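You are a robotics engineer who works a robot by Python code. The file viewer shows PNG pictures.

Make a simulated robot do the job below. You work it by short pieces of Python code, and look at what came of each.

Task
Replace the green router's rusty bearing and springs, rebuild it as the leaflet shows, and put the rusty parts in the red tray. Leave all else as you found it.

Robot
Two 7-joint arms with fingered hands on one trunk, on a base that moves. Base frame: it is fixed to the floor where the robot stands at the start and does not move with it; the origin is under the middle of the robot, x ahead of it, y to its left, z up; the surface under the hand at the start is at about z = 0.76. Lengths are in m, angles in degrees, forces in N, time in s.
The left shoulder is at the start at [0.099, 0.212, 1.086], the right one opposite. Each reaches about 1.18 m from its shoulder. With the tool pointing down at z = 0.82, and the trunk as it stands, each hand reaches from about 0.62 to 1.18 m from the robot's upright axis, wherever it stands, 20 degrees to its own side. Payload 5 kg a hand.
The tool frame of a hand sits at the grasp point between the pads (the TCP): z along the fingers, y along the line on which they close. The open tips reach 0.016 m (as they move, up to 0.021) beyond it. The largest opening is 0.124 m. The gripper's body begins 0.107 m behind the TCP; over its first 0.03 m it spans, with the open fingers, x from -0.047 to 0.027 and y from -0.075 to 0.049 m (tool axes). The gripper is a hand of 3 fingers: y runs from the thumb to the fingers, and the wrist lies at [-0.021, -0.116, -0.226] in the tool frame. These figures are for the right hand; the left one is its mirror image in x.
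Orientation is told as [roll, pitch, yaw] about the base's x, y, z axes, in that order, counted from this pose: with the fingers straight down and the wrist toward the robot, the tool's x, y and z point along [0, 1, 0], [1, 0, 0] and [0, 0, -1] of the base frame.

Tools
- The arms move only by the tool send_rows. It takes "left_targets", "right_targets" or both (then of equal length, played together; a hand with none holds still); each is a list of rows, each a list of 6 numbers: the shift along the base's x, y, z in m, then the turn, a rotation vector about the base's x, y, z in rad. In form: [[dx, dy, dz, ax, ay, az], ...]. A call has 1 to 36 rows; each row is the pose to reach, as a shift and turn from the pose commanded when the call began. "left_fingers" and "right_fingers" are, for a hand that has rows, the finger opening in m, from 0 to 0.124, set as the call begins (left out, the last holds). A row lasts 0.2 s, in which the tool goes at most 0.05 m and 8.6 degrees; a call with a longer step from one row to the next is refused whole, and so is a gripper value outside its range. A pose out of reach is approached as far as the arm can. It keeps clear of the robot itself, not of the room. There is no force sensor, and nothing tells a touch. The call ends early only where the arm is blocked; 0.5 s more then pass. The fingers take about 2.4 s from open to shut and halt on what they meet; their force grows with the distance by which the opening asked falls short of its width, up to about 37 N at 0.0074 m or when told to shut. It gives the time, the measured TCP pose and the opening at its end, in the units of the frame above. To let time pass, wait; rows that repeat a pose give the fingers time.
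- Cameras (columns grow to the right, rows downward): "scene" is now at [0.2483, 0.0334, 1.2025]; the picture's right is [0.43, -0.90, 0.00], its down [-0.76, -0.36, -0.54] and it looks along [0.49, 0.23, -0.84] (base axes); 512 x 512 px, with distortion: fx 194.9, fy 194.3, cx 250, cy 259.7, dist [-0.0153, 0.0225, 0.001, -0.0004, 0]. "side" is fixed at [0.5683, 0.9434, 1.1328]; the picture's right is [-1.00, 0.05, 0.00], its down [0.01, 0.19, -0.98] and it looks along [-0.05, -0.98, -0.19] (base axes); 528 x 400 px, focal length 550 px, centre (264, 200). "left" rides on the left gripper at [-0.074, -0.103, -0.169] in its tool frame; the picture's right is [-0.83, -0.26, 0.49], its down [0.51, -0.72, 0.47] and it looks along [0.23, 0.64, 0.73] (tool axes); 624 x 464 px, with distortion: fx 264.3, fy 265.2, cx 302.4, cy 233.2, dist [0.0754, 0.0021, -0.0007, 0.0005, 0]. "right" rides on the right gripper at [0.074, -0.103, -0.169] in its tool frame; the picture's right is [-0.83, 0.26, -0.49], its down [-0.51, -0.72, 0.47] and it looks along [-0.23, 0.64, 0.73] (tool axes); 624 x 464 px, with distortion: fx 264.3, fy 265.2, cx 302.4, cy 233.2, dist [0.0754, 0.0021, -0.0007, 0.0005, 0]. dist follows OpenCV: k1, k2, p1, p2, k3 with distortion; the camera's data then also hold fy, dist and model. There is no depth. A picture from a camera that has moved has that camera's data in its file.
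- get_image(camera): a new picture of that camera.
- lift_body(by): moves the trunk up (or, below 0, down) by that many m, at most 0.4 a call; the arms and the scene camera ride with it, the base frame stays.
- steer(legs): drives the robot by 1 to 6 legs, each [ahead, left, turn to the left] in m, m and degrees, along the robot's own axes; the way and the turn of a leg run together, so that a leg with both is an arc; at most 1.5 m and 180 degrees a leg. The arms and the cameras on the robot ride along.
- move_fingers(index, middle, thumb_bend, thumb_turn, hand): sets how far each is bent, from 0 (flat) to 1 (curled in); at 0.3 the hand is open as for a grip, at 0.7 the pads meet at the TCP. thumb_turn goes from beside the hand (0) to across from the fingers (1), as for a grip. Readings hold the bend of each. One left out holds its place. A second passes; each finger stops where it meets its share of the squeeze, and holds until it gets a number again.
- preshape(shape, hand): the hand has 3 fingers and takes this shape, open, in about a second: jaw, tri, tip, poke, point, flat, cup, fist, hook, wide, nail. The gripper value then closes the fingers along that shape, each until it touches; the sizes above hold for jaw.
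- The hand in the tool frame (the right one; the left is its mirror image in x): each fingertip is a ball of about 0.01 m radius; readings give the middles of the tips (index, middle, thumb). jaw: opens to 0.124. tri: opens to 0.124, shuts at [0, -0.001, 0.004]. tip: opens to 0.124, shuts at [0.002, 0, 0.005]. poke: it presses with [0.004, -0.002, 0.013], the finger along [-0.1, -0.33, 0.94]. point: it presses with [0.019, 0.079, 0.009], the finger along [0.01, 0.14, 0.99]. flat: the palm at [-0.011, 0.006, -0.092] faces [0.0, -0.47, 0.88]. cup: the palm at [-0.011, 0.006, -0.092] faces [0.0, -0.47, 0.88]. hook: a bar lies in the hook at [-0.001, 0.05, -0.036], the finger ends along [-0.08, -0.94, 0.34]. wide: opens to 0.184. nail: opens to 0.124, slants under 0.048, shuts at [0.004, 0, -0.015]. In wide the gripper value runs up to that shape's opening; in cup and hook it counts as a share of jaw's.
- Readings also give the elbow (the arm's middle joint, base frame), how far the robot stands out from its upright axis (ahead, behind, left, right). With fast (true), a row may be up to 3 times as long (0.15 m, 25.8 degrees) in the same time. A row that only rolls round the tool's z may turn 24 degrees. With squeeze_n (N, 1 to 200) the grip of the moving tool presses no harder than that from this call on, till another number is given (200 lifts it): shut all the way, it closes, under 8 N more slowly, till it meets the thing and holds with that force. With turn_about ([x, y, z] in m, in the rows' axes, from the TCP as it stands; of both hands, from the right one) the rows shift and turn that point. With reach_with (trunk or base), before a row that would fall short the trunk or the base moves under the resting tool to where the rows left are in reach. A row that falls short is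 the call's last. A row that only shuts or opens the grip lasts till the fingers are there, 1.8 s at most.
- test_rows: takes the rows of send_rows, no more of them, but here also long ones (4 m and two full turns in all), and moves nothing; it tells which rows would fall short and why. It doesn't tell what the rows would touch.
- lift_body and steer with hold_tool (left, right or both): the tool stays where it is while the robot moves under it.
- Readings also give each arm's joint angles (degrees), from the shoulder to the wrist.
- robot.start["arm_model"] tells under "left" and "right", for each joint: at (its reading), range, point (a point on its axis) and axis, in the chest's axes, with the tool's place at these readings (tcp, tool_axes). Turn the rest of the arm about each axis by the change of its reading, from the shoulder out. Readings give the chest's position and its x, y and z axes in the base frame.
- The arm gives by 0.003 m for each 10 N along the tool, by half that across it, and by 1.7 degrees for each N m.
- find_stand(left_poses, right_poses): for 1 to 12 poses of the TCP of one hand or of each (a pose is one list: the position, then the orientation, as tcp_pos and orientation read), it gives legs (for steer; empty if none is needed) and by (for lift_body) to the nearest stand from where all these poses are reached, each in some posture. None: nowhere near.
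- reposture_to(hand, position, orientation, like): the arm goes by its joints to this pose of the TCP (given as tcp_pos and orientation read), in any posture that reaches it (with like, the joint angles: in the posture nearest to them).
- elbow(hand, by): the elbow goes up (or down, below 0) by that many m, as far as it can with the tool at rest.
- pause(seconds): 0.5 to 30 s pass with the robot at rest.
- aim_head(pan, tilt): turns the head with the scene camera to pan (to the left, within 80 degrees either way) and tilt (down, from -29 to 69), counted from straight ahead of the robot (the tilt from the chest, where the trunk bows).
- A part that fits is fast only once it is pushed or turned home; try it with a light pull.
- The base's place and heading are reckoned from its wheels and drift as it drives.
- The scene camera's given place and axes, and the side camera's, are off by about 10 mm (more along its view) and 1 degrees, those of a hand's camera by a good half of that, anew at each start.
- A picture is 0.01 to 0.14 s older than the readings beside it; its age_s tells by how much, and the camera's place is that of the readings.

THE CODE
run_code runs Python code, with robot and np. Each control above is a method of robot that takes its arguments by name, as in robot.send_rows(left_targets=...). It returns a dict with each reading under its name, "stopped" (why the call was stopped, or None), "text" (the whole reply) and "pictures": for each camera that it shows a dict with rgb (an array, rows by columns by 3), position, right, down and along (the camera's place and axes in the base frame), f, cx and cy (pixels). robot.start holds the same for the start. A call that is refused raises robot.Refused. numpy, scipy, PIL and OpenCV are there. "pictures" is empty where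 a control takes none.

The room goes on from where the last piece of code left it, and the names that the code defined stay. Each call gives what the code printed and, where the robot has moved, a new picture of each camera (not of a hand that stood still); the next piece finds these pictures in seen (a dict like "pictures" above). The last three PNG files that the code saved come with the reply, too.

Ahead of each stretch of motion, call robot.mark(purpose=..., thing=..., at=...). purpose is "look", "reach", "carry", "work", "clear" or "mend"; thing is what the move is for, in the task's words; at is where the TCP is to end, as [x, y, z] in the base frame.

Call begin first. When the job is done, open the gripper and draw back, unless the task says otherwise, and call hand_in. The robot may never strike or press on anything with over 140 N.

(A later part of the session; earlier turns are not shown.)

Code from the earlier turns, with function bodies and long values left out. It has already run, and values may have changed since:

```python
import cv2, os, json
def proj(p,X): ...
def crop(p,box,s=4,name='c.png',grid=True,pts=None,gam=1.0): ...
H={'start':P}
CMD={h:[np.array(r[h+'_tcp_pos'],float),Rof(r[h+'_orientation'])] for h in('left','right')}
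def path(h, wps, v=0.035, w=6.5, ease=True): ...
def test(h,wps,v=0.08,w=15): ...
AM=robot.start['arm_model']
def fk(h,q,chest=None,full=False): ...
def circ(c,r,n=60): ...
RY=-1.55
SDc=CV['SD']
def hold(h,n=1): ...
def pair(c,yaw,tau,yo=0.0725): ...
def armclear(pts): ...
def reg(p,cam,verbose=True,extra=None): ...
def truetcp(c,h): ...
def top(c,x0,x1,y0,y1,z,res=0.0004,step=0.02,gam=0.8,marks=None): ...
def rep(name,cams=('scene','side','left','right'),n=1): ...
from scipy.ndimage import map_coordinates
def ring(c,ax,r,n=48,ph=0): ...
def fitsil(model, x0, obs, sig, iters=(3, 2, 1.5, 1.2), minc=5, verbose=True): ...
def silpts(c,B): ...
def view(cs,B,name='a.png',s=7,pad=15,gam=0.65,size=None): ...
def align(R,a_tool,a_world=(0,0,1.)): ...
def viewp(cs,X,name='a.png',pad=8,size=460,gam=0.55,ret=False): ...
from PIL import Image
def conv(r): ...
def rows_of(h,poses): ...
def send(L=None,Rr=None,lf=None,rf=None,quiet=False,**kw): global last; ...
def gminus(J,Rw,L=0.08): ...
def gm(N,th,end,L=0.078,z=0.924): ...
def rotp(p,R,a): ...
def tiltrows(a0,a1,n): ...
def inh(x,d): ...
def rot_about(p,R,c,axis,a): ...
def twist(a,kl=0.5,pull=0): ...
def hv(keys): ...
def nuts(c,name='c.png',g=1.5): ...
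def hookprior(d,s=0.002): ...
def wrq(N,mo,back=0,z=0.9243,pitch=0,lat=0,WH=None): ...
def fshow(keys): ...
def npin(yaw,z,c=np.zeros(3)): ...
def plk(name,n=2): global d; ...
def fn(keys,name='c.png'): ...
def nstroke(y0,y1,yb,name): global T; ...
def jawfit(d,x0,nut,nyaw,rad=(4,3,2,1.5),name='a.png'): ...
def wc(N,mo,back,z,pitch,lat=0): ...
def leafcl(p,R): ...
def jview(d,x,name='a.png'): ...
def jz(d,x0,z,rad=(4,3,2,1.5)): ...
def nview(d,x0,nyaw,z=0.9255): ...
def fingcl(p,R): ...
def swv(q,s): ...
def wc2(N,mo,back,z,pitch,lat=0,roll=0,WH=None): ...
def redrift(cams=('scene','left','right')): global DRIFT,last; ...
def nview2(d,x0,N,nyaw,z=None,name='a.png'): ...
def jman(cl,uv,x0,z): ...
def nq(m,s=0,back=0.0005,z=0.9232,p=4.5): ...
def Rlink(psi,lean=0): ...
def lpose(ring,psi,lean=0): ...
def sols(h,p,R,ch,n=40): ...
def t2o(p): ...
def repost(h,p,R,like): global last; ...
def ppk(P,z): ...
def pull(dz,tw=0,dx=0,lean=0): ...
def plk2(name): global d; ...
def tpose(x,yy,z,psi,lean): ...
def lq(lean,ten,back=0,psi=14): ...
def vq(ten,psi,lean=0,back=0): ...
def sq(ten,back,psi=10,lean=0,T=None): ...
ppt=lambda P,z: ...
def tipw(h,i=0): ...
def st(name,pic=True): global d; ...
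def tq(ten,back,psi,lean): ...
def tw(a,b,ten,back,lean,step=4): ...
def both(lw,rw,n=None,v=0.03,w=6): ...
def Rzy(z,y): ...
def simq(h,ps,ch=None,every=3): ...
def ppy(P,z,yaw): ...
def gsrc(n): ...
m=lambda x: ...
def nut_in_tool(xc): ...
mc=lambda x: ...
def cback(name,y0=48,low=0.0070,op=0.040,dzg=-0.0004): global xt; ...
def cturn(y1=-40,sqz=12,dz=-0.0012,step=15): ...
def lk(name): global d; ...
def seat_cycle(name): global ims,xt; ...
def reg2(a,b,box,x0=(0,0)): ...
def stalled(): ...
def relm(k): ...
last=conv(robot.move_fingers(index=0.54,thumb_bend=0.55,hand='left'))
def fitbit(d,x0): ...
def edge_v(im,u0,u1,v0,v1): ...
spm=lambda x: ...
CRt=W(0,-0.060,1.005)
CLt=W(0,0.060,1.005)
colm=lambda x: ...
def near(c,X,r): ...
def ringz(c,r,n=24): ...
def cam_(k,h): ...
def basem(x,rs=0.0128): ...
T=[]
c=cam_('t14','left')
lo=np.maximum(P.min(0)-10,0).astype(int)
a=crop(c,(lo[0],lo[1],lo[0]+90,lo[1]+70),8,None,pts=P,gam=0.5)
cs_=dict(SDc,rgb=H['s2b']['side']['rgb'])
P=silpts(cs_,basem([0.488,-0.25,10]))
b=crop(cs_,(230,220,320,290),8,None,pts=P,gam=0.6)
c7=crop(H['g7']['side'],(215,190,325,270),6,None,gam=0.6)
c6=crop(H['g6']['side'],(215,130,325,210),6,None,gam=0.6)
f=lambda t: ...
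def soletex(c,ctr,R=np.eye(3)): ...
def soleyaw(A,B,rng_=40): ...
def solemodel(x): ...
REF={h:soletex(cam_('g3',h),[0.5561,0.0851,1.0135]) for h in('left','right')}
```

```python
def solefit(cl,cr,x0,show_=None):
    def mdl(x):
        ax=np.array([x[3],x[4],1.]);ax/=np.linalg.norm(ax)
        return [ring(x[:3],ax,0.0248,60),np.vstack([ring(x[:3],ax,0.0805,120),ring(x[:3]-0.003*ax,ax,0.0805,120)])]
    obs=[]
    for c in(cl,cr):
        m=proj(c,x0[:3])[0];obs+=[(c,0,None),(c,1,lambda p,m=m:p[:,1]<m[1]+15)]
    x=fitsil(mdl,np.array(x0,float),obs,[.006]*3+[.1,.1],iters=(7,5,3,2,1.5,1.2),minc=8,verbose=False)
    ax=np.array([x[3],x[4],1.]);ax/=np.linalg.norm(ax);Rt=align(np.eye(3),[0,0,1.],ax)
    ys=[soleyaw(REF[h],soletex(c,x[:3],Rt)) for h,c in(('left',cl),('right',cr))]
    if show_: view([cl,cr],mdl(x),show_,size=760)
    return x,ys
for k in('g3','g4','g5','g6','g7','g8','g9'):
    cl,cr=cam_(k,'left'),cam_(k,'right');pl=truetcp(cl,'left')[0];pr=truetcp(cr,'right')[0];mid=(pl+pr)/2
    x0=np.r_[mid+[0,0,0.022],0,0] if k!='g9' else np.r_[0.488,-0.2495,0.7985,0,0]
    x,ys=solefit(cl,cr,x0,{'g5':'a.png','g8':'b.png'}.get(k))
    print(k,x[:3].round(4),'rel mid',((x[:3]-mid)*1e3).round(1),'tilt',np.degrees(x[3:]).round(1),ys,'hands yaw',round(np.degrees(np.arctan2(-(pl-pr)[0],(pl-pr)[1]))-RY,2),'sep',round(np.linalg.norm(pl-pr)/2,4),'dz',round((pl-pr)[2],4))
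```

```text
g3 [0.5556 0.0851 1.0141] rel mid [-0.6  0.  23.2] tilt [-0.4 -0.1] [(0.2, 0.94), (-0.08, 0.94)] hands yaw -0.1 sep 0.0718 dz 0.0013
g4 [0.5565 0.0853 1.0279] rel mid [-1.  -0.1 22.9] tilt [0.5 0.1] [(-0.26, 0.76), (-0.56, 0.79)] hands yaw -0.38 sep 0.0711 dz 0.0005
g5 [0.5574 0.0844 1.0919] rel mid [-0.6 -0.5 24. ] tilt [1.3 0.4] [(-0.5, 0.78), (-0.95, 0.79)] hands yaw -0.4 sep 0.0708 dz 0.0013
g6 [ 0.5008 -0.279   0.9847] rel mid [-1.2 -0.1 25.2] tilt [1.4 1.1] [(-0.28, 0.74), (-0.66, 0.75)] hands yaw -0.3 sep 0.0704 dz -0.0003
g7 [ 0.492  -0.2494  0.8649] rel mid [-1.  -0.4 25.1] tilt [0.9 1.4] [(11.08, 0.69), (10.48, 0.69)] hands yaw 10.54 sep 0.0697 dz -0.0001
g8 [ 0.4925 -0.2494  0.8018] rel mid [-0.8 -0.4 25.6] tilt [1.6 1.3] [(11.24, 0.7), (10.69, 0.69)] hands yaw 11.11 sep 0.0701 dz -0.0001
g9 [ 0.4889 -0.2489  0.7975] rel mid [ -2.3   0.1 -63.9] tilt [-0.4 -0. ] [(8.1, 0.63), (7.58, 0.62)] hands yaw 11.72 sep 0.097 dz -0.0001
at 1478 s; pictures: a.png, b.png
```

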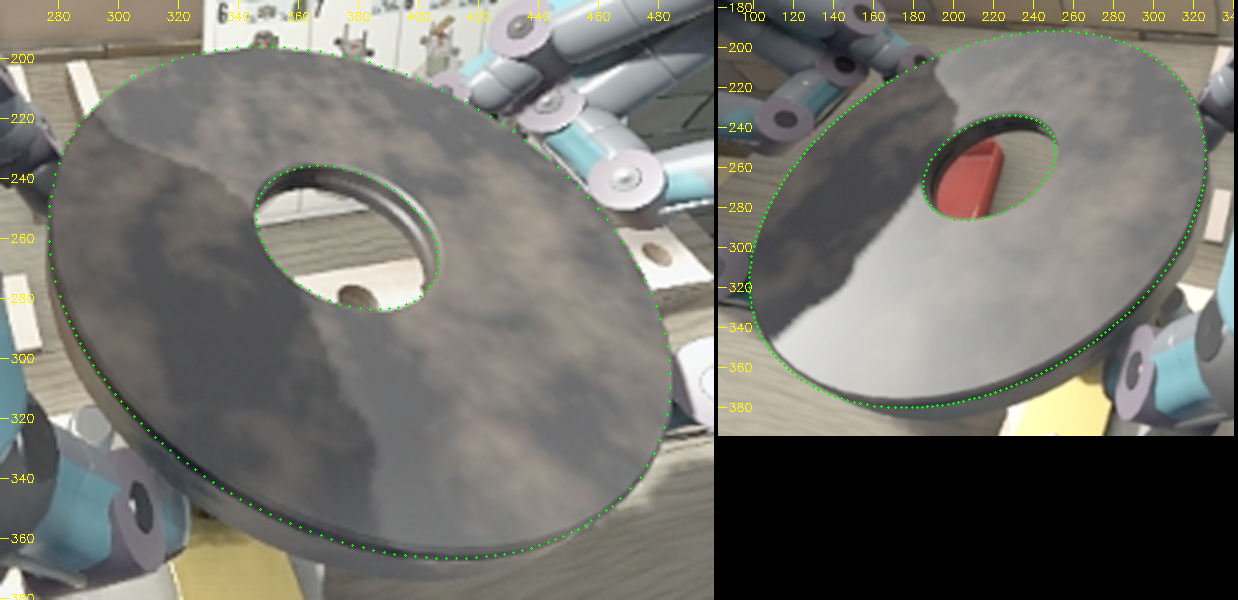

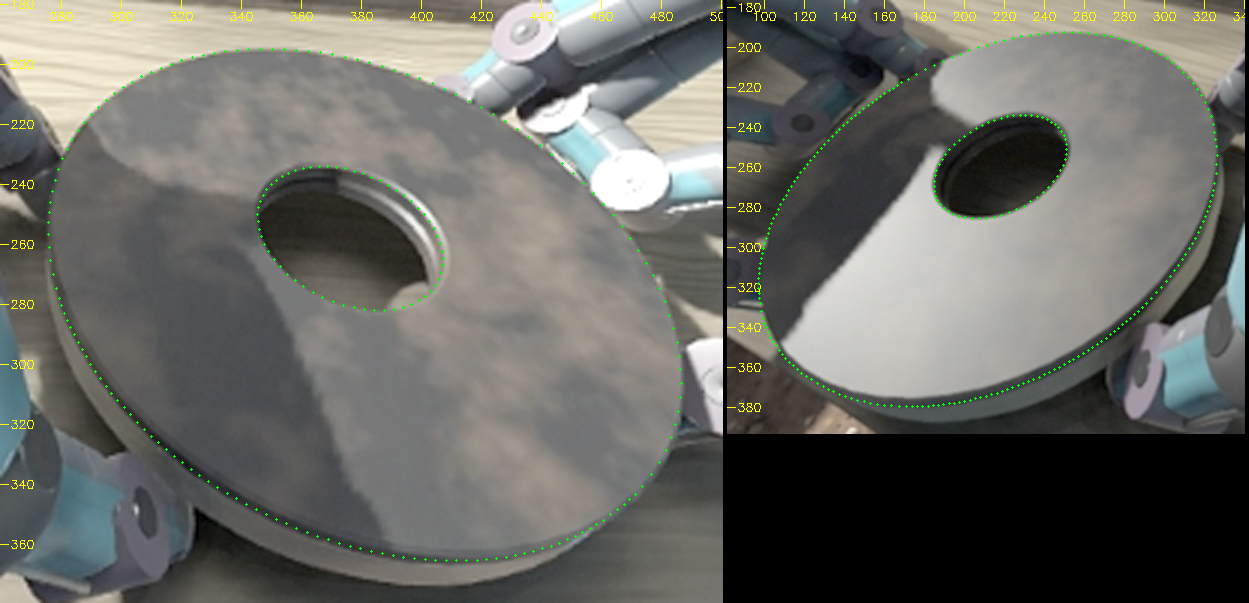

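```python
BP=np.array([0.4892,-0.2492,0.7765]);BY=8.5
p0=CMD['right'][0].copy()
rw1=[(p0+[0,0,0.105],None,0.022),(np.array([0.555,0.08,1.095]),[4,0,0]),(np.array([0.54,-0.10,1.07]),[15,0,3])]
lw1=[(np.array([0.565,0.25,1.04]),[-60,0,-3],0.012),(np.array([0.555,0.22,1.10]),[-45,0,0],0.02)]
l,r=pair(BP+[0,0,0.07],BY,39,0.098)
rw2=[(np.array([0.515,-0.31,0.96]),[32,0,7]),r]
lw2=[(np.array([0.51,0.0,1.11]),[-35,0,3]),(np.array([0.475,-0.13,1.03]),[-35,0,7]),l]
way=[(BP,BY,0.088),(BP,BY,0.069),(BP+[0,0,0.2],BY,0.069),(np.array([0.505,-0.2,1.08]),4,0.069),(np.array([0.5557,0.085,1.085]),0,0.069),(np.array([0.5557,0.085,0.992]),0,0.069)]
lw3=[pair(c,y,39,yo)[0] for c,y,yo in way];rw3=[pair(c,y,39,yo)[1] for c,y,yo in way]
print(test('left',lw1+lw2+lw3)[:900]);print(test('right',rw1+rw2+rw3)[:900])
simq('left',path('left',lw1+lw2+lw3,0.03,6),every=4);
simq('right',path('right',rw1+rw2+rw3,0.03,6),every=4);
print(AM['left']['range'],last['left_elbow'])
```

```text
left hand would fall short: row 10, 11, 12, 13, 14, 15, 16, 17, 18, 19, 20, 21, 22, 23, 24 (row 10: the arm would meet the other arm; short by 0.028 m and 1.0 degrees; another posture of the arm reaches the last pose; with reach_with the robot looks for a place from which the rows are in reach)
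left fingertips at the last pose, as now bent (base frame): [[0.59, 0.142, 0.993], [0.669, 0.169, 0.99], [0.52, 0.141, 0.996]]
every row is in reach
right fingertips at the last pose, as now bent (base frame): [[0.57, 0.026, 0.996], [0.569, 0.007, 0.98], [0.536, 0.016, 0.99]]
0 [0.566 0.236 0.986] [ 41.  62. -49.  96. 137. -28.  -5.] e 0.0000 mg 27 wrist [0.47 0.46 1.05] elb [0.07 0.62 1.16] [0.245 0.471]
4 [0.565 0.247 1.028] [ 44.  66. -48. 101. 123. -28.  10.] e 0.0000 mg 41 wrist [0.46 0.46 1.12] elb [0.06 0.64 1.19] [0.282 0.499]
8 [0.556 0.224 1.092] [ 62.  71. -61. 114.  84. -31.  50.] e 0.0000 mg 30 wrist [0.44 0.4  1.23] elb [0.08 0.66 1.26] [0.309 0.543]
12 [0.534 0.116 1.105] [ 65.  62. -61. 123.  56. -46.  78.] e 0.0000 mg 21 wrist [0.41 0.28 1.26] elb [0.14 0.62 1.23] [0.266 0.484]
16 [ 0.51 -0.    1.11] [ 68.  47. -64. 128.  42. -65.  91.] e 0.0000 mg 16 wrist [0.39 0.14 1.28] elb [0.23 0.54 1.19] [0.243 0.405]
20 [ 0.483 -0.099  1.049] [ 63.  34. -70. 126.  26. -73. 101.] e 0.0000 mg 18 wrist [0.35 0.04 1.22] elb [0.26 0.46 1.12] [0.195 0.329]
24 [ 0.475 -0.14   0.949] [ 55.  30. -74. 119.  12. -67. 104.] e 0.0000 mg 25 wrist [ 0.34 -0.    1.12] elb [0.23 0.42 1.06] [0.164 0.287]
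28 [ 0.475 -0.154  0.831] [ 45.  27. -75. 108.   1. -55. 107.] e 0.0000 mg 36 wrist [ 0.34 -0.01  0.99] elb [0.18 0.4  1.01] [0.125 0.275]
32 [ 0.479 -0.181  0.821] [ 44.  23. -73. 105.   0. -55. 105.] e 0.0000 mg 39 wrist [ 0.34 -0.04  0.98] elb [0.18 0.37 0.99] [0.119 0.265]
36 [ 0.479 -0.181  0.94 ] [ 49.  24. -69. 116.   8. -68. 101.] e 0.0000 mg 28 wrist [ 0.34 -0.04  1.1 ] elb [0.22 0.38 1.02] [0.154 0.262]
40 [ 0.494 -0.146  1.05 ] [ 56.  27. -63. 122.  22. -73.  96.] e 0.0000 mg 22 wrist [0.36 0.   1.21] elb [0.25 0.41 1.07] [0.171 0.285]
44 [ 0.516 -0.048  1.081] [ 58.  39. -58. 124.  35. -66.  89.] e 0.0000 mg 20 wrist [0.39 0.1  1.24] elb [0.22 0.49 1.11] [0.203 0.339]
48 [0.539 0.069 1.084] [ 57.  53. -54. 122.  49. -54.  78.] e 0.0000 mg 22 wrist [0.42 0.22 1.25] elb [0.17 0.58 1.17] [0.224 0.415]
52 [0.556 0.154 1.053] [ 55.  61. -54. 117.  60. -43.  65.] e 0.0000 mg 27 wrist [0.44 0.31 1.21] elb [0.12 0.62 1.19] [0.24  0.465]
55 [0.556 0.154 0.992] [ 51.  59. -56. 114.  56. -38.  64.] e 0.0000 mg 30 wrist [0.44 0.31 1.15] elb [0.11 0.61 1.17] [0.199 0.451]
0 [0.558 0.144 0.974] [  98.   15. -107.  102.   45.  -76.  100.] e 0.0000 mg 38 wrist [0.44 0.12 1.2 ] elb [ 0.4  -0.3   1.33] [0.141 0.412]
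4 [0.558 0.144 1.054] [ 101.   17. -101.  105.   50.  -81.   96.] e 0.0000 mg 34 wrist [0.44 0.12 1.28] elb [ 0.4  -0.31  1.36] [0.212 0.443]
8 [0.553 0.054 1.091] [102.  31. -98. 115.  51. -77.  93.] e 0.0000 mg 29 wrist [0.44 0.01 1.31] elb [ 0.36 -0.42  1.37] [0.252 0.536]
12 [ 0.543 -0.062  1.075] [ 97.  49. -96. 122.  49. -64.  85.] e 0.0000 mg 22 wrist [ 0.43 -0.14  1.29] elb [ 0.27 -0.55  1.34] [0.298 0.53 ]
16 [ 0.532 -0.17   1.033] [ 90.  65. -95. 121.  52. -46.  73.] e 0.0000 mg 23 wrist [ 0.42 -0.28  1.24] elb [ 0.16 -0.63  1.32] [0.349 0.557]
20 [ 0.519 -0.274  0.979] [ 84.  75. -97. 114.  73. -26.  48.] e 0.0000 mg 30 wrist [ 0.42 -0.41  1.17] elb [ 0.08 -0.66  1.32] [0.354 0.599]
24 [ 0.508 -0.333  0.886] [ 68.  75. -90. 101. 120. -17.  -4.] e 0.0000 mg 43 wrist [ 0.41 -0.5   1.05] elb [ 0.07 -0.66  1.28] [0.245 0.576]
28 [ 0.501 -0.331  0.776] [ 44.  67. -70.  89. 133. -19. -25.] e 0.0000 mg 31 wrist [ 0.41 -0.5   0.94] elb [ 0.07 -0.64  1.19] [0.13  0.497]
32 [ 0.499 -0.317  0.881] [ 53.  74. -74. 101. 118. -19.  -3.] e 0.0000 mg 43 wrist [ 0.41 -0.49  1.04] elb [ 0.05 -0.66  1.25] [0.232 0.56 ]
36 [ 0.501 -0.308  0.997] [ 62.  80. -73. 110. 105. -25.  17.] e 0.0000 mg 34 wrist [ 0.41 -0.48  1.16] elb [ 0.04 -0.68  1.3 ] [0.347 0.613]
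40 [ 0.514 -0.243  1.08 ] [ 70.  78. -71. 119.  82. -31.  49.] e 0.0000 mg 25 wrist [ 0.41 -0.41  1.24] elb [ 0.06 -0.67  1.31] [0.43  0.606]
44 [ 0.533 -0.127  1.082] [ 70.  65. -70. 122.  59. -40.  74.] e 0.0000 mg 22 wrist [ 0.42 -0.29  1.24] elb [ 0.14 -0.63  1.26] [0.362 0.516]
48 [ 0.551 -0.01   1.085] [ 71.  51. -70. 120.  46. -50.  87.] e 0.0000 mg 24 wrist [ 0.44 -0.17  1.25] elb [ 0.23 -0.56  1.21] [0.279 0.422]
52 [0.556 0.016 1.002] [ 64.  46. -71. 116.  37. -47.  89.] e 0.0000 mg 28 wrist [ 0.44 -0.14  1.16] elb [ 0.23 -0.53  1.16] [0.204 0.373]
53 [0.556 0.016 0.992] [ 63.  46. -72. 115.  36. -46.  89.] e 0.0000 mg 29 wrist [ 0.44 -0.14  1.15] elb [ 0.22 -0.53  1.16] [0.197 0.369]
[[-66.0, 170.0], [-23.0, 147.0], [-147.0, 147.0], [2.0, 144.0], [-164.0, 164.0], [-115.0, 115.0], [-172.0, 172.0]] [0.0729, 0.623, 1.1627]
at 1478 s; pictures: scene, side
```

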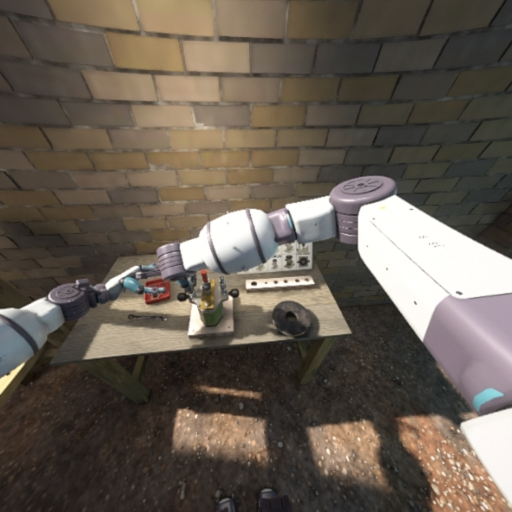

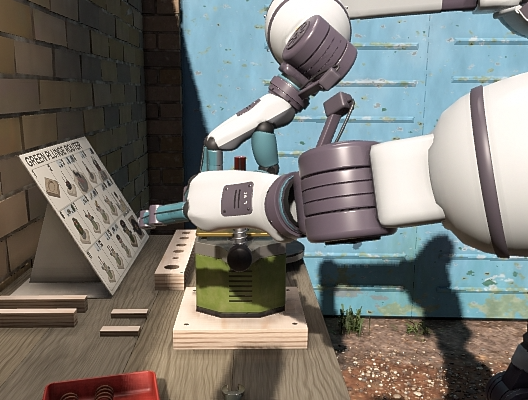

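```python
robot.mark(purpose='clear',thing='second new spring on the left column',at=[0.54,-0.10,1.07])
send(Rr=hold('right',1),rf=0.04,quiet=True)
d=rep('s2h',('left','right'))
print(last['right_gripper_width'])
assert last['right_gripper_width']>0.036
b=path('right',rw1,v=0.035);a=path('left',[(np.array([0.565,0.25,1.04]),[-60,0,-3]),(np.array([0.555,0.22,1.10]),[-45,0,0])],v=0.03)
a=hold('left',max(0,len(b)-len(a)))+a;print(len(a),len(b))
t=robot.test_rows(left_targets=rows_of('left',a),right_targets=rows_of('right',b))['text'];print(t[:200])
assert t.startswith('every row')
send(a,b)
d=rep('s2i',n=2)
X=np.array([CLt,CLt-[0,0,0.1],CRt,CRt-[0,0,0.1]])
viewp([d['sidec'],d['rightc'],d['leftc']],X,'a.png',pad=22,size=560)
```

```text
left true tcp [0.5655 0.2344 0.9838] router [0.0058 0.1496 0.9838] dev mm [-0.5 -0.6  2.1] deg [-0.1  0.1  0.2]
right true tcp [0.5592 0.1447 0.9658] router [0.0019 0.0598 0.9658] dev mm [ 1.1  0.6 -0.2] deg [-0.1 -0.1  0.2]
0.0379
14 14
every row is in reach
left fingertips at the last pose, as now bent (base frame): [[0.59, 0.208, 1.102], [0.669, 0.234, 1.096], [0.52, 0.207, 1.105]]
right fingertips at the last pose, as now bent (ba
t 1482.9 stopped None
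left [0.5557, 0.2208, 1.0999] [-45.0, 0.0, 0.08] w 0.0555 err mm [ 0.7  0.8 -0.1] deg [-0.  -0.   0.1] 
   tips [[-0.0083, 0.0339, 0.0056], [0.0145, 0.1125, -0.0086], [-0.0111, -0.0361, 0.0041]] q [71.4, 72.0, -71.3, 114.7, 81.5, -29.7, 55.0]
right [0.5404, -0.1035, 1.0675] [14.7, -0.1, 2.88] w 0.0379 err mm [ 0.4 -3.5 -2.5] deg [-0.3 -0.1 -0.1] 
   tips [[0.0125, 0.0291, 0.005], [-0.014, 0.0305, 0.0052], [0.0009, -0.0317, 0.0043]] q [101.9, 54.7, -103.0, 122.7, 49.6, -55.7, 84.8]
left true tcp [0.5542 0.2195 1.0997] router [-0.0051  0.1344  1.0997] dev mm [-0.8 -0.5 -0.3] deg [0.  0.1 0.1]
right true tcp [ 0.539  -0.1022  1.0682] router [-0.0116 -0.1876  1.0682] dev mm [-1.  -2.2 -1.8] deg [-0.2 -0.2 -0.1]
at 1483 s; pictures: scene, right, left, side, a.png
```

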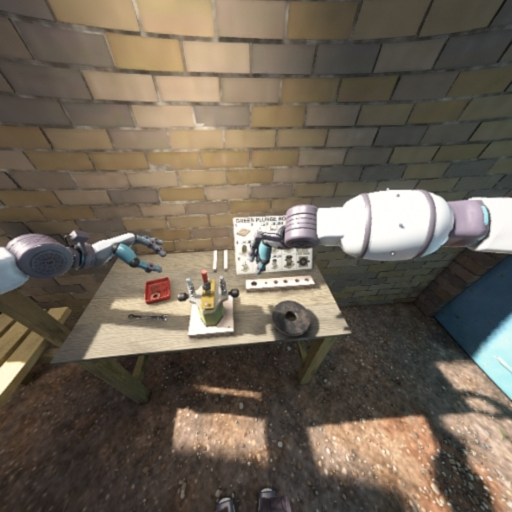

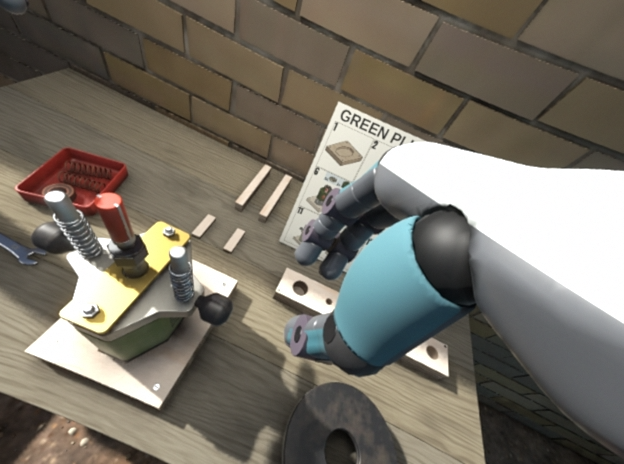

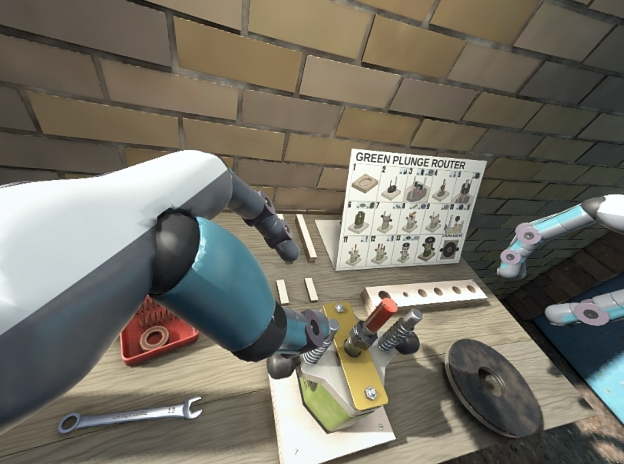

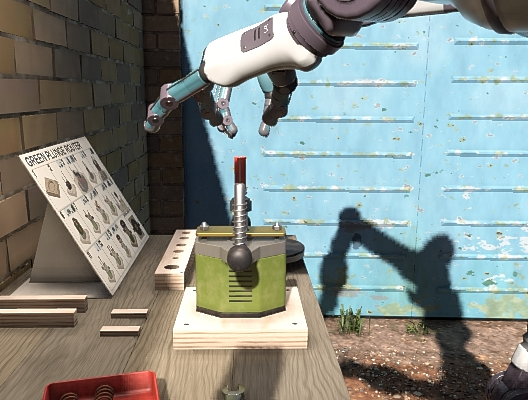

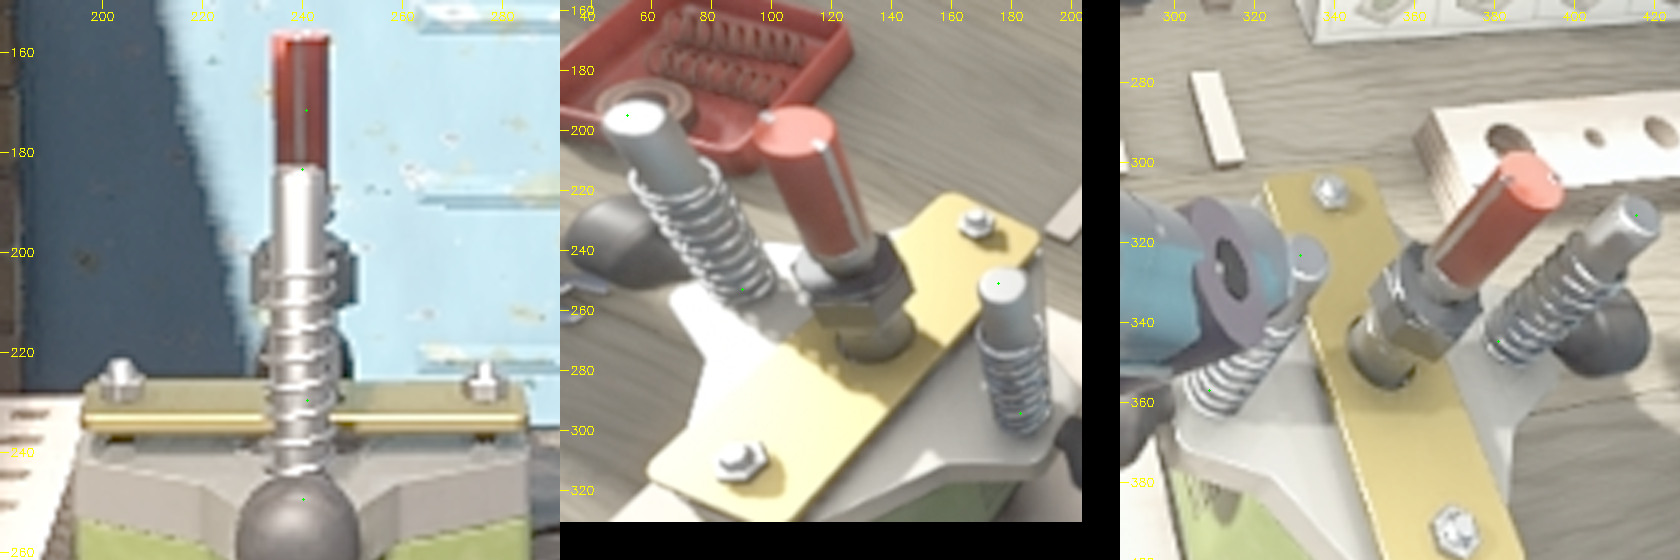

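```python
a=crop(H['g5']['side'],(188,148,294,256),8,None,gam=0.7);b=crop(d['side'],(188,148,294,256),8,None,gam=0.7)
Image.fromarray(np.hstack([a,b])).save('a.png')
def colmodel(x):
    out=[]
    for s in(1,-1):
        c=np.array([x[0],x[1],0])+s*x[3]*np.array([-np.sin(np.radians(x[2])),np.cos(np.radians(x[2])),0])
        out.append(np.vstack([circ(c+[0,0,x[5]],x[4]-0.001,48),circ(c+[0,0,x[5]-0.0012],x[4],48),circ(c+[0,0,0.95],x[4],48)]))
    return out
def nearp(c,X,r):
    m=proj(c,X)[0];return lambda p:np.linalg.norm(p-m,axis=1)<r
def colfit(obs,x0=(0.5557,0.0848,RY,0.060,0.0079,1.005)):
    O_=[(c,i,nearp(c,(CLt,CRt)[i],r)) for c,i,r in obs]
    return fitsil(colmodel,np.array(x0),O_,[.002,.002,2,.0005,.0003,.001],iters=(2,1.5,1.2))
obs=[(d['rightc'],0,20),(d['rightc'],1,13),(d['leftc'],1,15),(d['sidec'],0,17),(cam_('s2h','left'),0,17),(cam_('s2h','right'),1,20),(cam_('s2a','left'),0,25),(cam_('s1e','right'),0,28),(cam_('s1e','left'),1,12)]
xc=colfit(obs);print(xc)
print('now only',colfit(obs[:4]))
obs0=[(dict(SDc,rgb=H['g5']['side']['rgb']),0,17),(cam_('s0','right'),1,16),(cam_('s0','left'),1,14),(cam_('s0','right'),0,14)]
print('start',colfit(obs0))
view([d['rightc'],d['leftc'],d['sidec']],colmodel(xc),'b.png',size=540)
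```

```text
fit n [27, 28, 40, 32, 35, 30, 47, 38, 33] med px 0.28
[ 0.5555  0.0832 -1.649   0.0601  0.0078  1.0053]
fit n [36, 24, 39, 30] med px 0.25
now only [ 0.5561  0.0831 -2.1372  0.0601  0.0078  1.0045]
fit n [37, 36, 34, 10] med px 0.18
start [0.5539 0.0865 0.0037 0.0618 0.0078 1.0036]
at 1483 s; pictures: a.png, b.png
```

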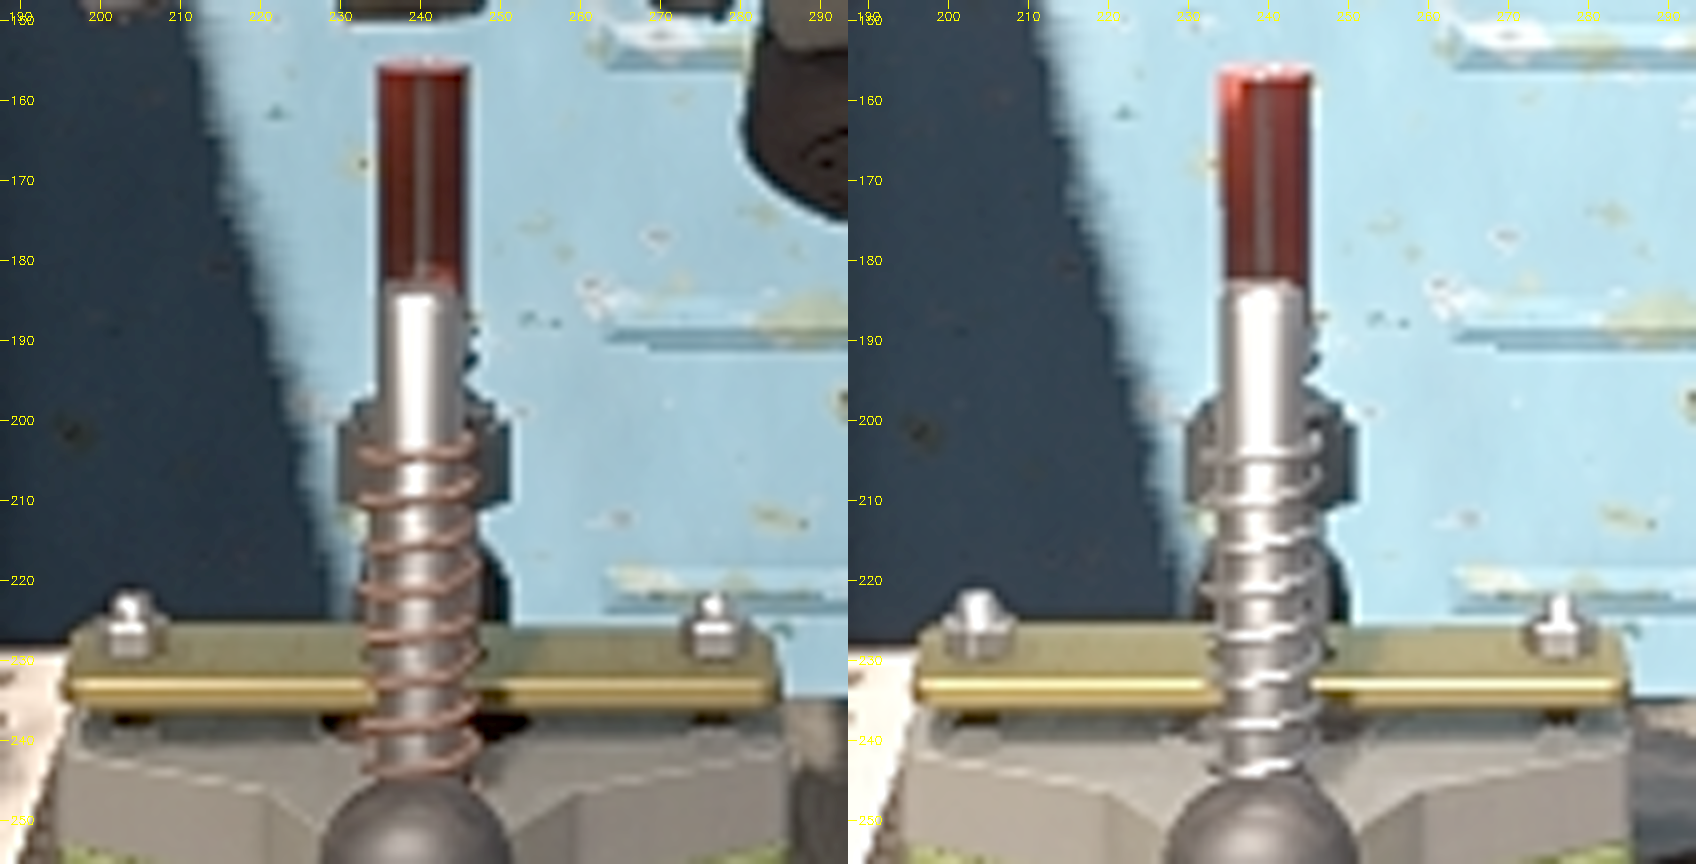

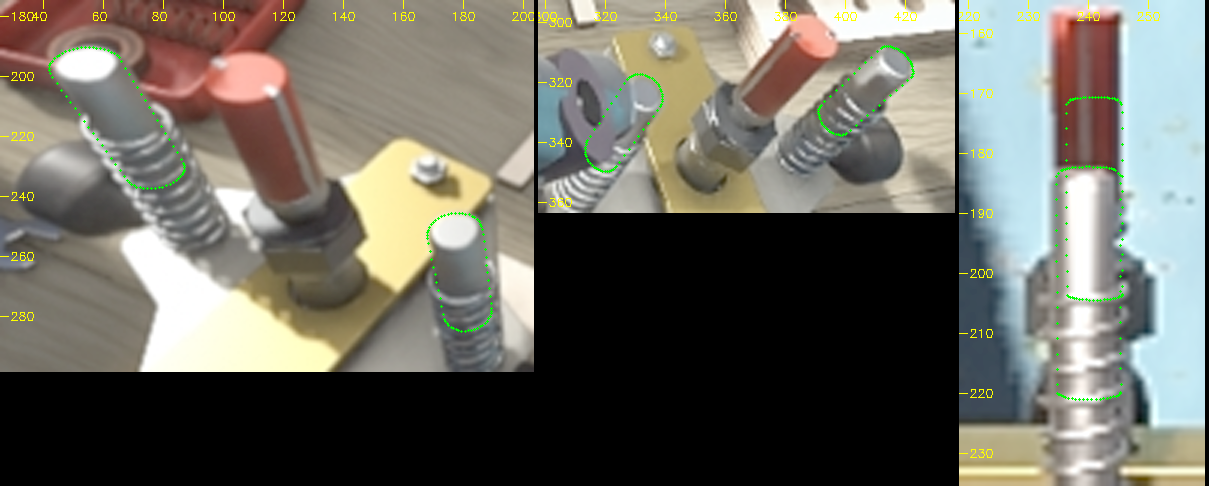

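```python
l,r=pair(BP+[0,0,0.06],BY,39,0.098)
robot.mark(purpose='reach',thing='router base with its sole',at=pair(BP,BY,39,0.07)[1][0].tolist())
last=conv(robot.preshape(shape='tip',hand='right'));last=conv(robot.preshape(shape='tip',hand='left'))
rw2=[(np.array([0.515,-0.31,0.96]),[32,0,7]),r]
lw2=[(np.array([0.51,0.0,1.11]),[-35,0,3]),(np.array([0.472,-0.135,1.03]),[-35,0,7]),(l[0]+[0,0,0.05],l[1]),(l[0],l[1],0.02)]
a=path('left',lw2,v=0.036);b=path('right',rw2,v=0.026)
print(len(a),len(b));b=b+[b[-1]]*(len(a)-len(b))
t=robot.test_rows(left_targets=rows_of('left',a),right_targets=rows_of('right',b))['text'];print(t[:200])
assert t.startswith('every row')
send(a,b,lf=0.078,rf=0.078,squeeze_n=25)
print(armclear(fk('left',last['left_joint angles'],full=True)[2]),last['left_elbow'],last['chest position'])
d=rep('k0',n=2)
x,ys=solefit(d['leftc'],d['rightc'],np.r_[0.4889,-0.2489,0.7985,0,0],'a.png');print(x,ys)
```

```text
20 17
every row is in reach
left fingertips at the last pose, as now bent (base frame): [[0.544, -0.146, 0.835], [0.463, -0.111, 0.87], [0.401, -0.166, 0.835]]
right fingertips at the last pose, as now bent
t 1489.6 stopped None
left [0.4753, -0.153, 0.8376] [-39.1, -0.3, 8.58] w 0.0771 err mm [ 0.6 -0.7  1.1] deg [-0.1 -0.3  0.1] 
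   tips [[-0.0001, 0.0469, 0.0057], [0.0127, -0.0033, -0.0567], [0.0, -0.0508, 0.0034]] q [53.0, 28.5, -83.3, 108.9, 1.0, -55.7, 115.7]
right [0.5039, -0.3467, 0.8355] [39.0, -0.0, 8.28] w 0.0797 err mm [ 0.2 -0.6 -1. ] deg [ 0.   0.  -0.2] 
   tips [[0.0003, 0.0492, 0.0055], [-0.013, -0.0055, -0.0564], [0.0002, -0.0498, 0.0045]] q [61.1, 72.2, -87.5, 94.2, 142.6, -17.3, -28.1]
(np.float64(0.12349598345374214), np.float64(0.28092801996846006)) [0.2213, 0.4126, 1.0428] [-0.092, -0.0, 1.3692]
left true tcp [ 0.4751 -0.1541  0.8378] router [-0.0741 -0.2412  0.8378] dev mm [ 0.4 -1.9  1.3] deg [-0.1 -0.2  0.1]
right true tcp [ 0.5037 -0.3461  0.8366] router [-0.0403 -0.4324  0.8366] dev mm [ 0.  -0.   0.1] deg [-0.  -0.1 -0.3]
[ 0.4882 -0.2498  0.7977 -0.0036 -0.0003] [(8.0, 0.7), (7.8, 0.68)]
at 1490 s; pictures: scene, right, left, side, a.png
```

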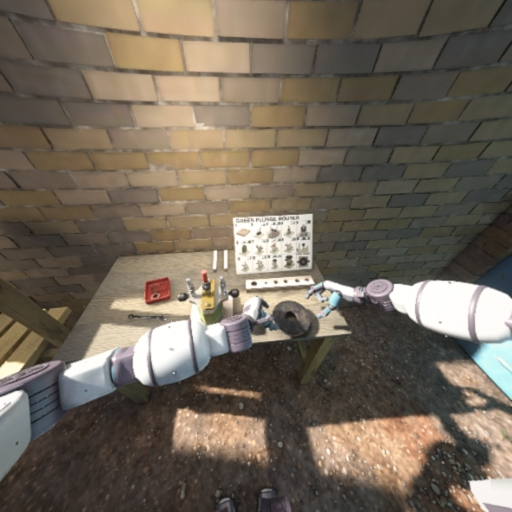

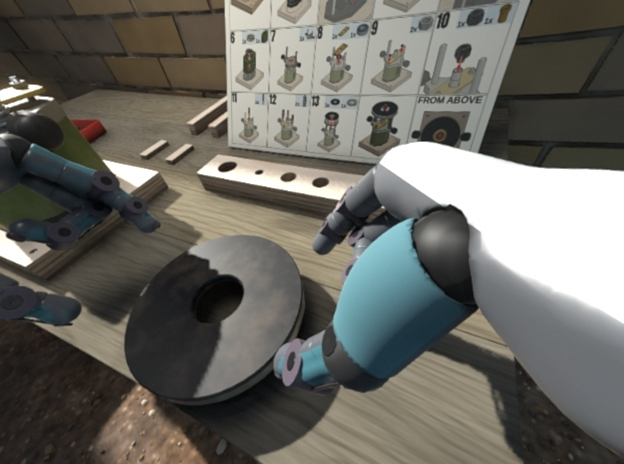

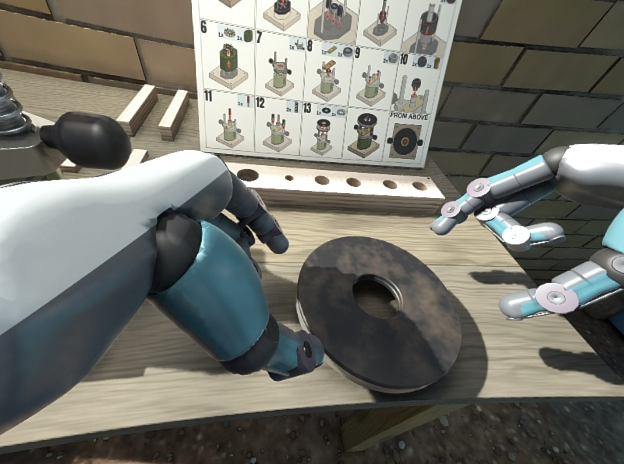

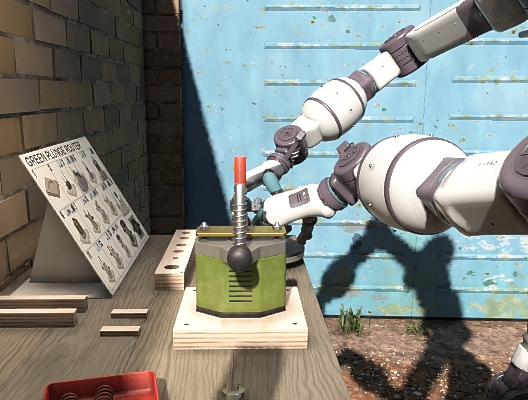

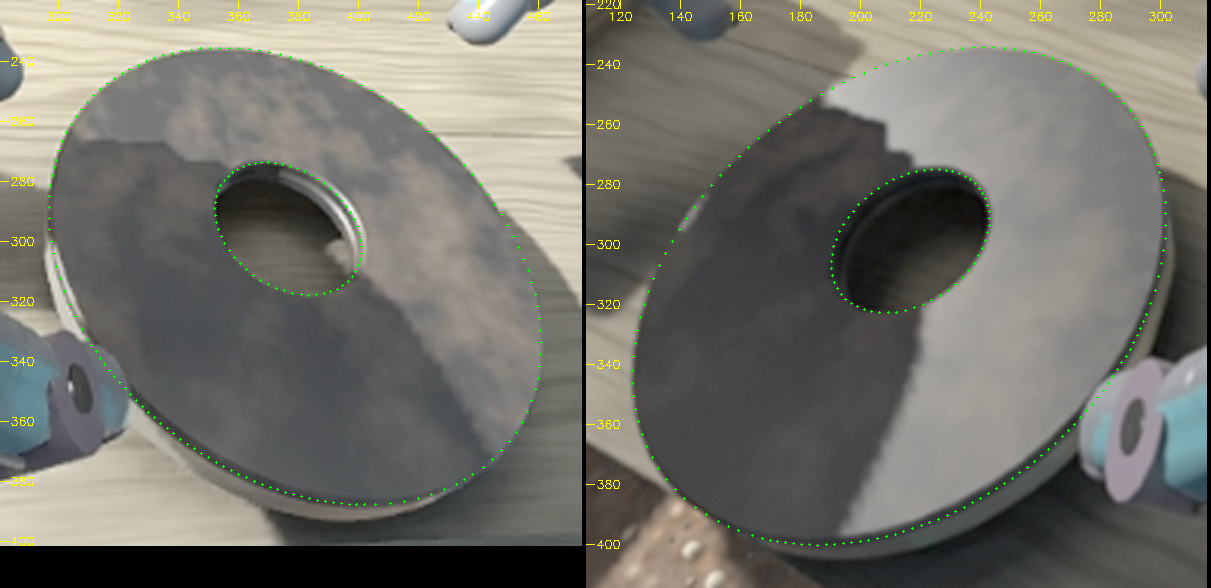

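```python
BP=np.array([0.489,-0.2498,0.7762])
OFF={'left':np.array([-0.0003,0.001,-0.001]),'right':np.array([0,0,-0.0003])}
def prs(c,yaw,yo,tau=39):
    l,r=pair(c,yaw,tau,yo);return (l[0]+OFF['left'],l[1]),(r[0]+OFF['right'],r[1])
ex=[prs(BP+[0,0,dz],BY,yo) for yo,dz in((0.098,0.052),(0.098,0.038),(0.097,0.022),(0.094,0.009),(0.089,0.002),(0.083,0.0005),(0.078,0),(0.074,0),(0.071,0))]
a=[e[0] for e in ex];b=[e[1] for e in ex]
t=robot.test_rows(left_targets=rows_of('left',a),right_targets=rows_of('right',b))['text'];print(t[:30])
assert t.startswith('every row')
send(a,b)
def basestate(name,x0=None,show_='a.png',n=1):
    d=rep(name,n=n);pl,pr=d['leftt'][0],d['rightt'][0];mid=(pl+pr)/2
    x,ys=solefit(d['leftc'],d['rightc'],np.r_[mid+[-0.001,0,0.0235],0,0] if x0 is None else x0,show_)
    print('sole',x[:3].round(4),'rel mid',((x[:3]-mid)*1e3).round(1),'tilt',np.degrees(x[3:]).round(1),'yaw',ys,'hands yaw',round(np.degrees(np.arctan2(-(pl-pr)[0],(pl-pr)[1]))-RY,2),'sep',round(np.linalg.norm(pl-pr)/2,4),'dz',round((pl-pr)[2],4))
    d['sole']=x;d['syaw']=ys;return d
d=basestate('k1')
```

```text
every row is in reach
left fin
t 1491.9 stopped None
left [0.4774, -0.1777, 0.7752] [-39.1, 0.3, 8.28] w 0.078 err mm [-0.8  0.9  0. ] deg [-0.1  0.3 -0.2] 
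   tips [[0.0007, 0.0488, 0.0048], [0.0127, -0.0033, -0.0567], [0.0015, -0.05, 0.0028]] q [49.9, 24.4, -84.1, 100.4, -3.1, -50.9, 117.2]
right [0.4987, -0.3231, 0.7765] [38.8, 0.4, 8.38] w 0.0796 err mm [-0.8 -3.1  0.6] deg [-0.3  0.4 -0.1] 
   tips [[0.0003, 0.0492, 0.0055], [-0.013, -0.0055, -0.0564], [-0.0012, -0.0497, 0.003]] q [52.9, 67.2, -82.1, 90.2, 142.0, -15.7, -31.0]
left true tcp [ 0.4773 -0.1785  0.7768] router [-0.0713 -0.2655  0.7768] dev mm [-0.9  0.1  1.6] deg [-0.2  0.2  0. ]
right true tcp [ 0.4982 -0.3231  0.7773] router [-0.0465 -0.4095  0.7773] dev mm [-1.3 -3.   1.4] deg [-0.3  0.4 -0.1]
sole [ 0.4875 -0.25    0.7982] rel mid [-0.3  0.8 21.1] tilt [-0.1  0.1] yaw [(7.92, 0.71), (7.44, 0.71)] hands yaw 9.78 sep 0.073 dz -0.0005
at 1492 s; pictures: scene, right, left, side, a.png
```

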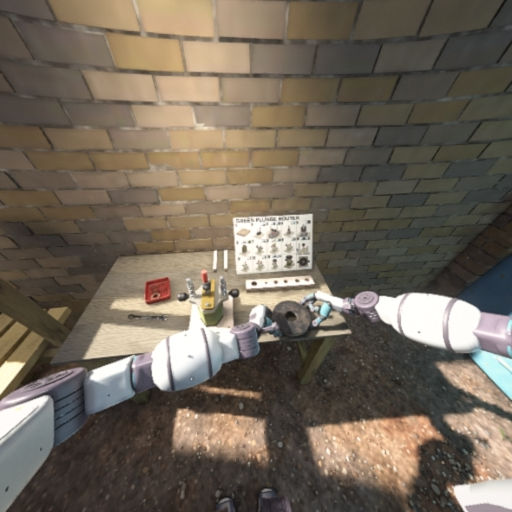

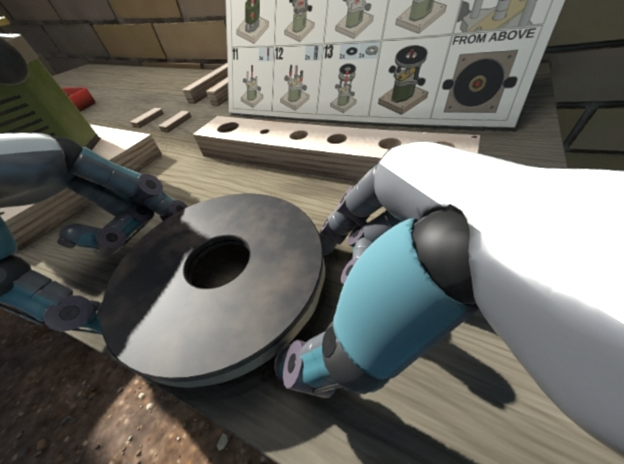

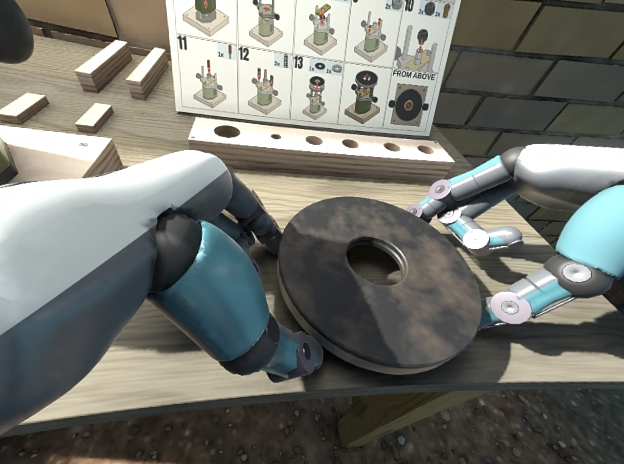

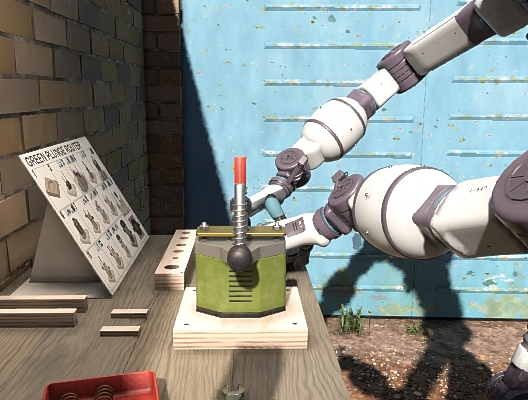

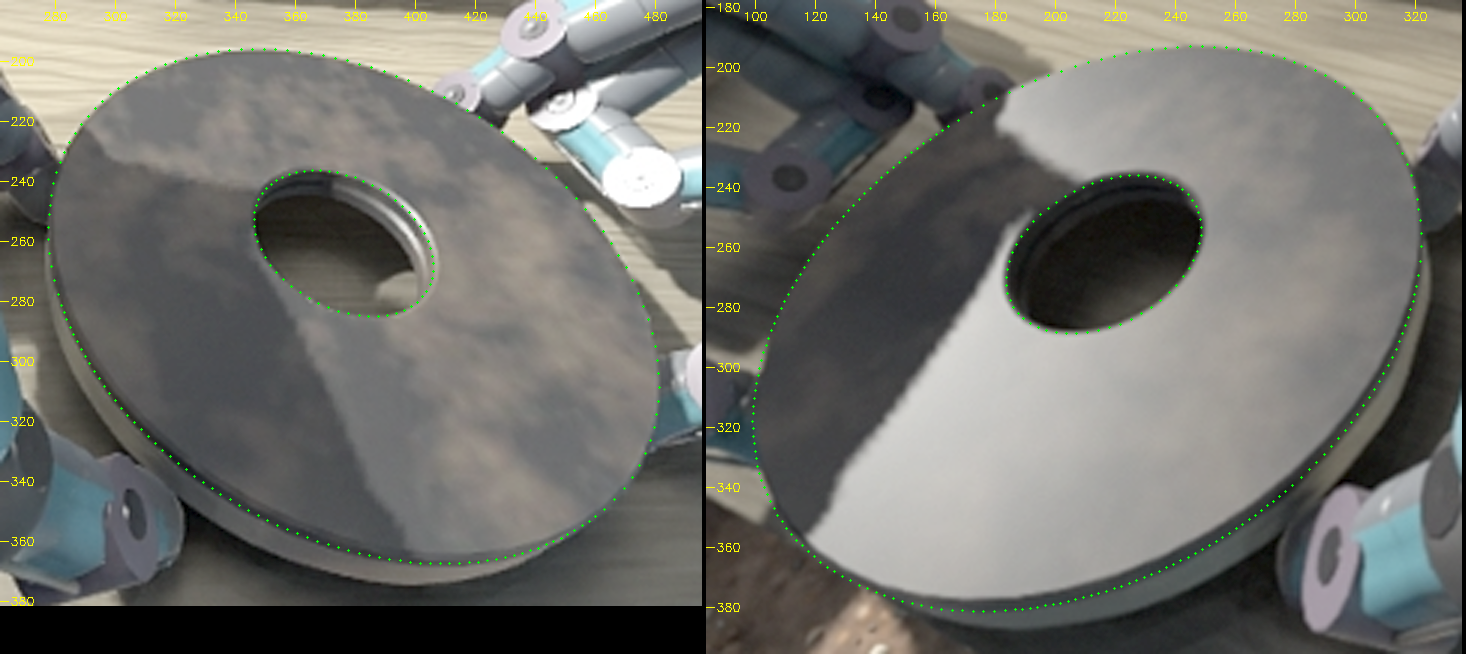

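```python
robot.mark(purpose='carry',thing='router base with its sole onto the columns',at=pair([0.5565,0.0832,0.991],0.5,39,0.069)[1][0].tolist())
OFF={'left':np.array([0,0.0003,-0.001]),'right':np.array([0.0002,0.001,-0.0006])}
ex=[prs(BP+[0,0,dz],BY,yo) for yo,dz in((0.0698,0),(0.069,0.001),(0.069,0.004),(0.069,0.008),(0.069,0.013),(0.069,0.018))]
send([e[0] for e in ex],[e[1] for e in ex])
d=basestate('k2')
```

```text
t 1493.8 stopped None
left [0.4785, -0.1802, 0.7921] [-39.1, -0.3, 8.68] w 0.0688 err mm [-0.3  1.1 -1.1] deg [-0.1 -0.3  0.2] 
   tips [[0.0013, 0.0456, 0.005], [0.013, -0.004, -0.0673], [0.001, -0.0458, 0.0038]] q [50.8, 24.4, -84.1, 102.2, -2.6, -53.0, 117.1]
right [0.5003, -0.3197, 0.792] [38.8, 0.0, 8.48] w 0.0693 err mm [ 0.9 -2.7 -1.6] deg [-0.2 -0.  -0. ] 
   tips [[-0.0005, 0.045, 0.0058], [-0.013, -0.0054, -0.0592], [-0.0016, -0.0454, 0.0034]] q [54.8, 68.3, -83.3, 92.3, 140.1, -14.9, -28.4]
left true tcp [ 0.4784 -0.1814  0.7933] router [-0.07   -0.2684  0.7933] dev mm [-0.4 -0.2  0.1] deg [-0.1 -0.2  0.2]
right true tcp [ 0.5    -0.3197  0.7921] router [-0.0448 -0.4061  0.7921] dev mm [ 0.6 -2.7 -1.5] deg [-0.2 -0.1 -0. ]
sole [ 0.4903 -0.2491  0.818 ] rel mid [ 1.1  1.4 25.3] tilt [-2.1 -1.7] yaw [(3.89, 0.71), (3.39, 0.69)] hands yaw 10.4 sep 0.07 dz 0.0012
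at 1494 s; pictures: scene, right, left, side, a.png
```

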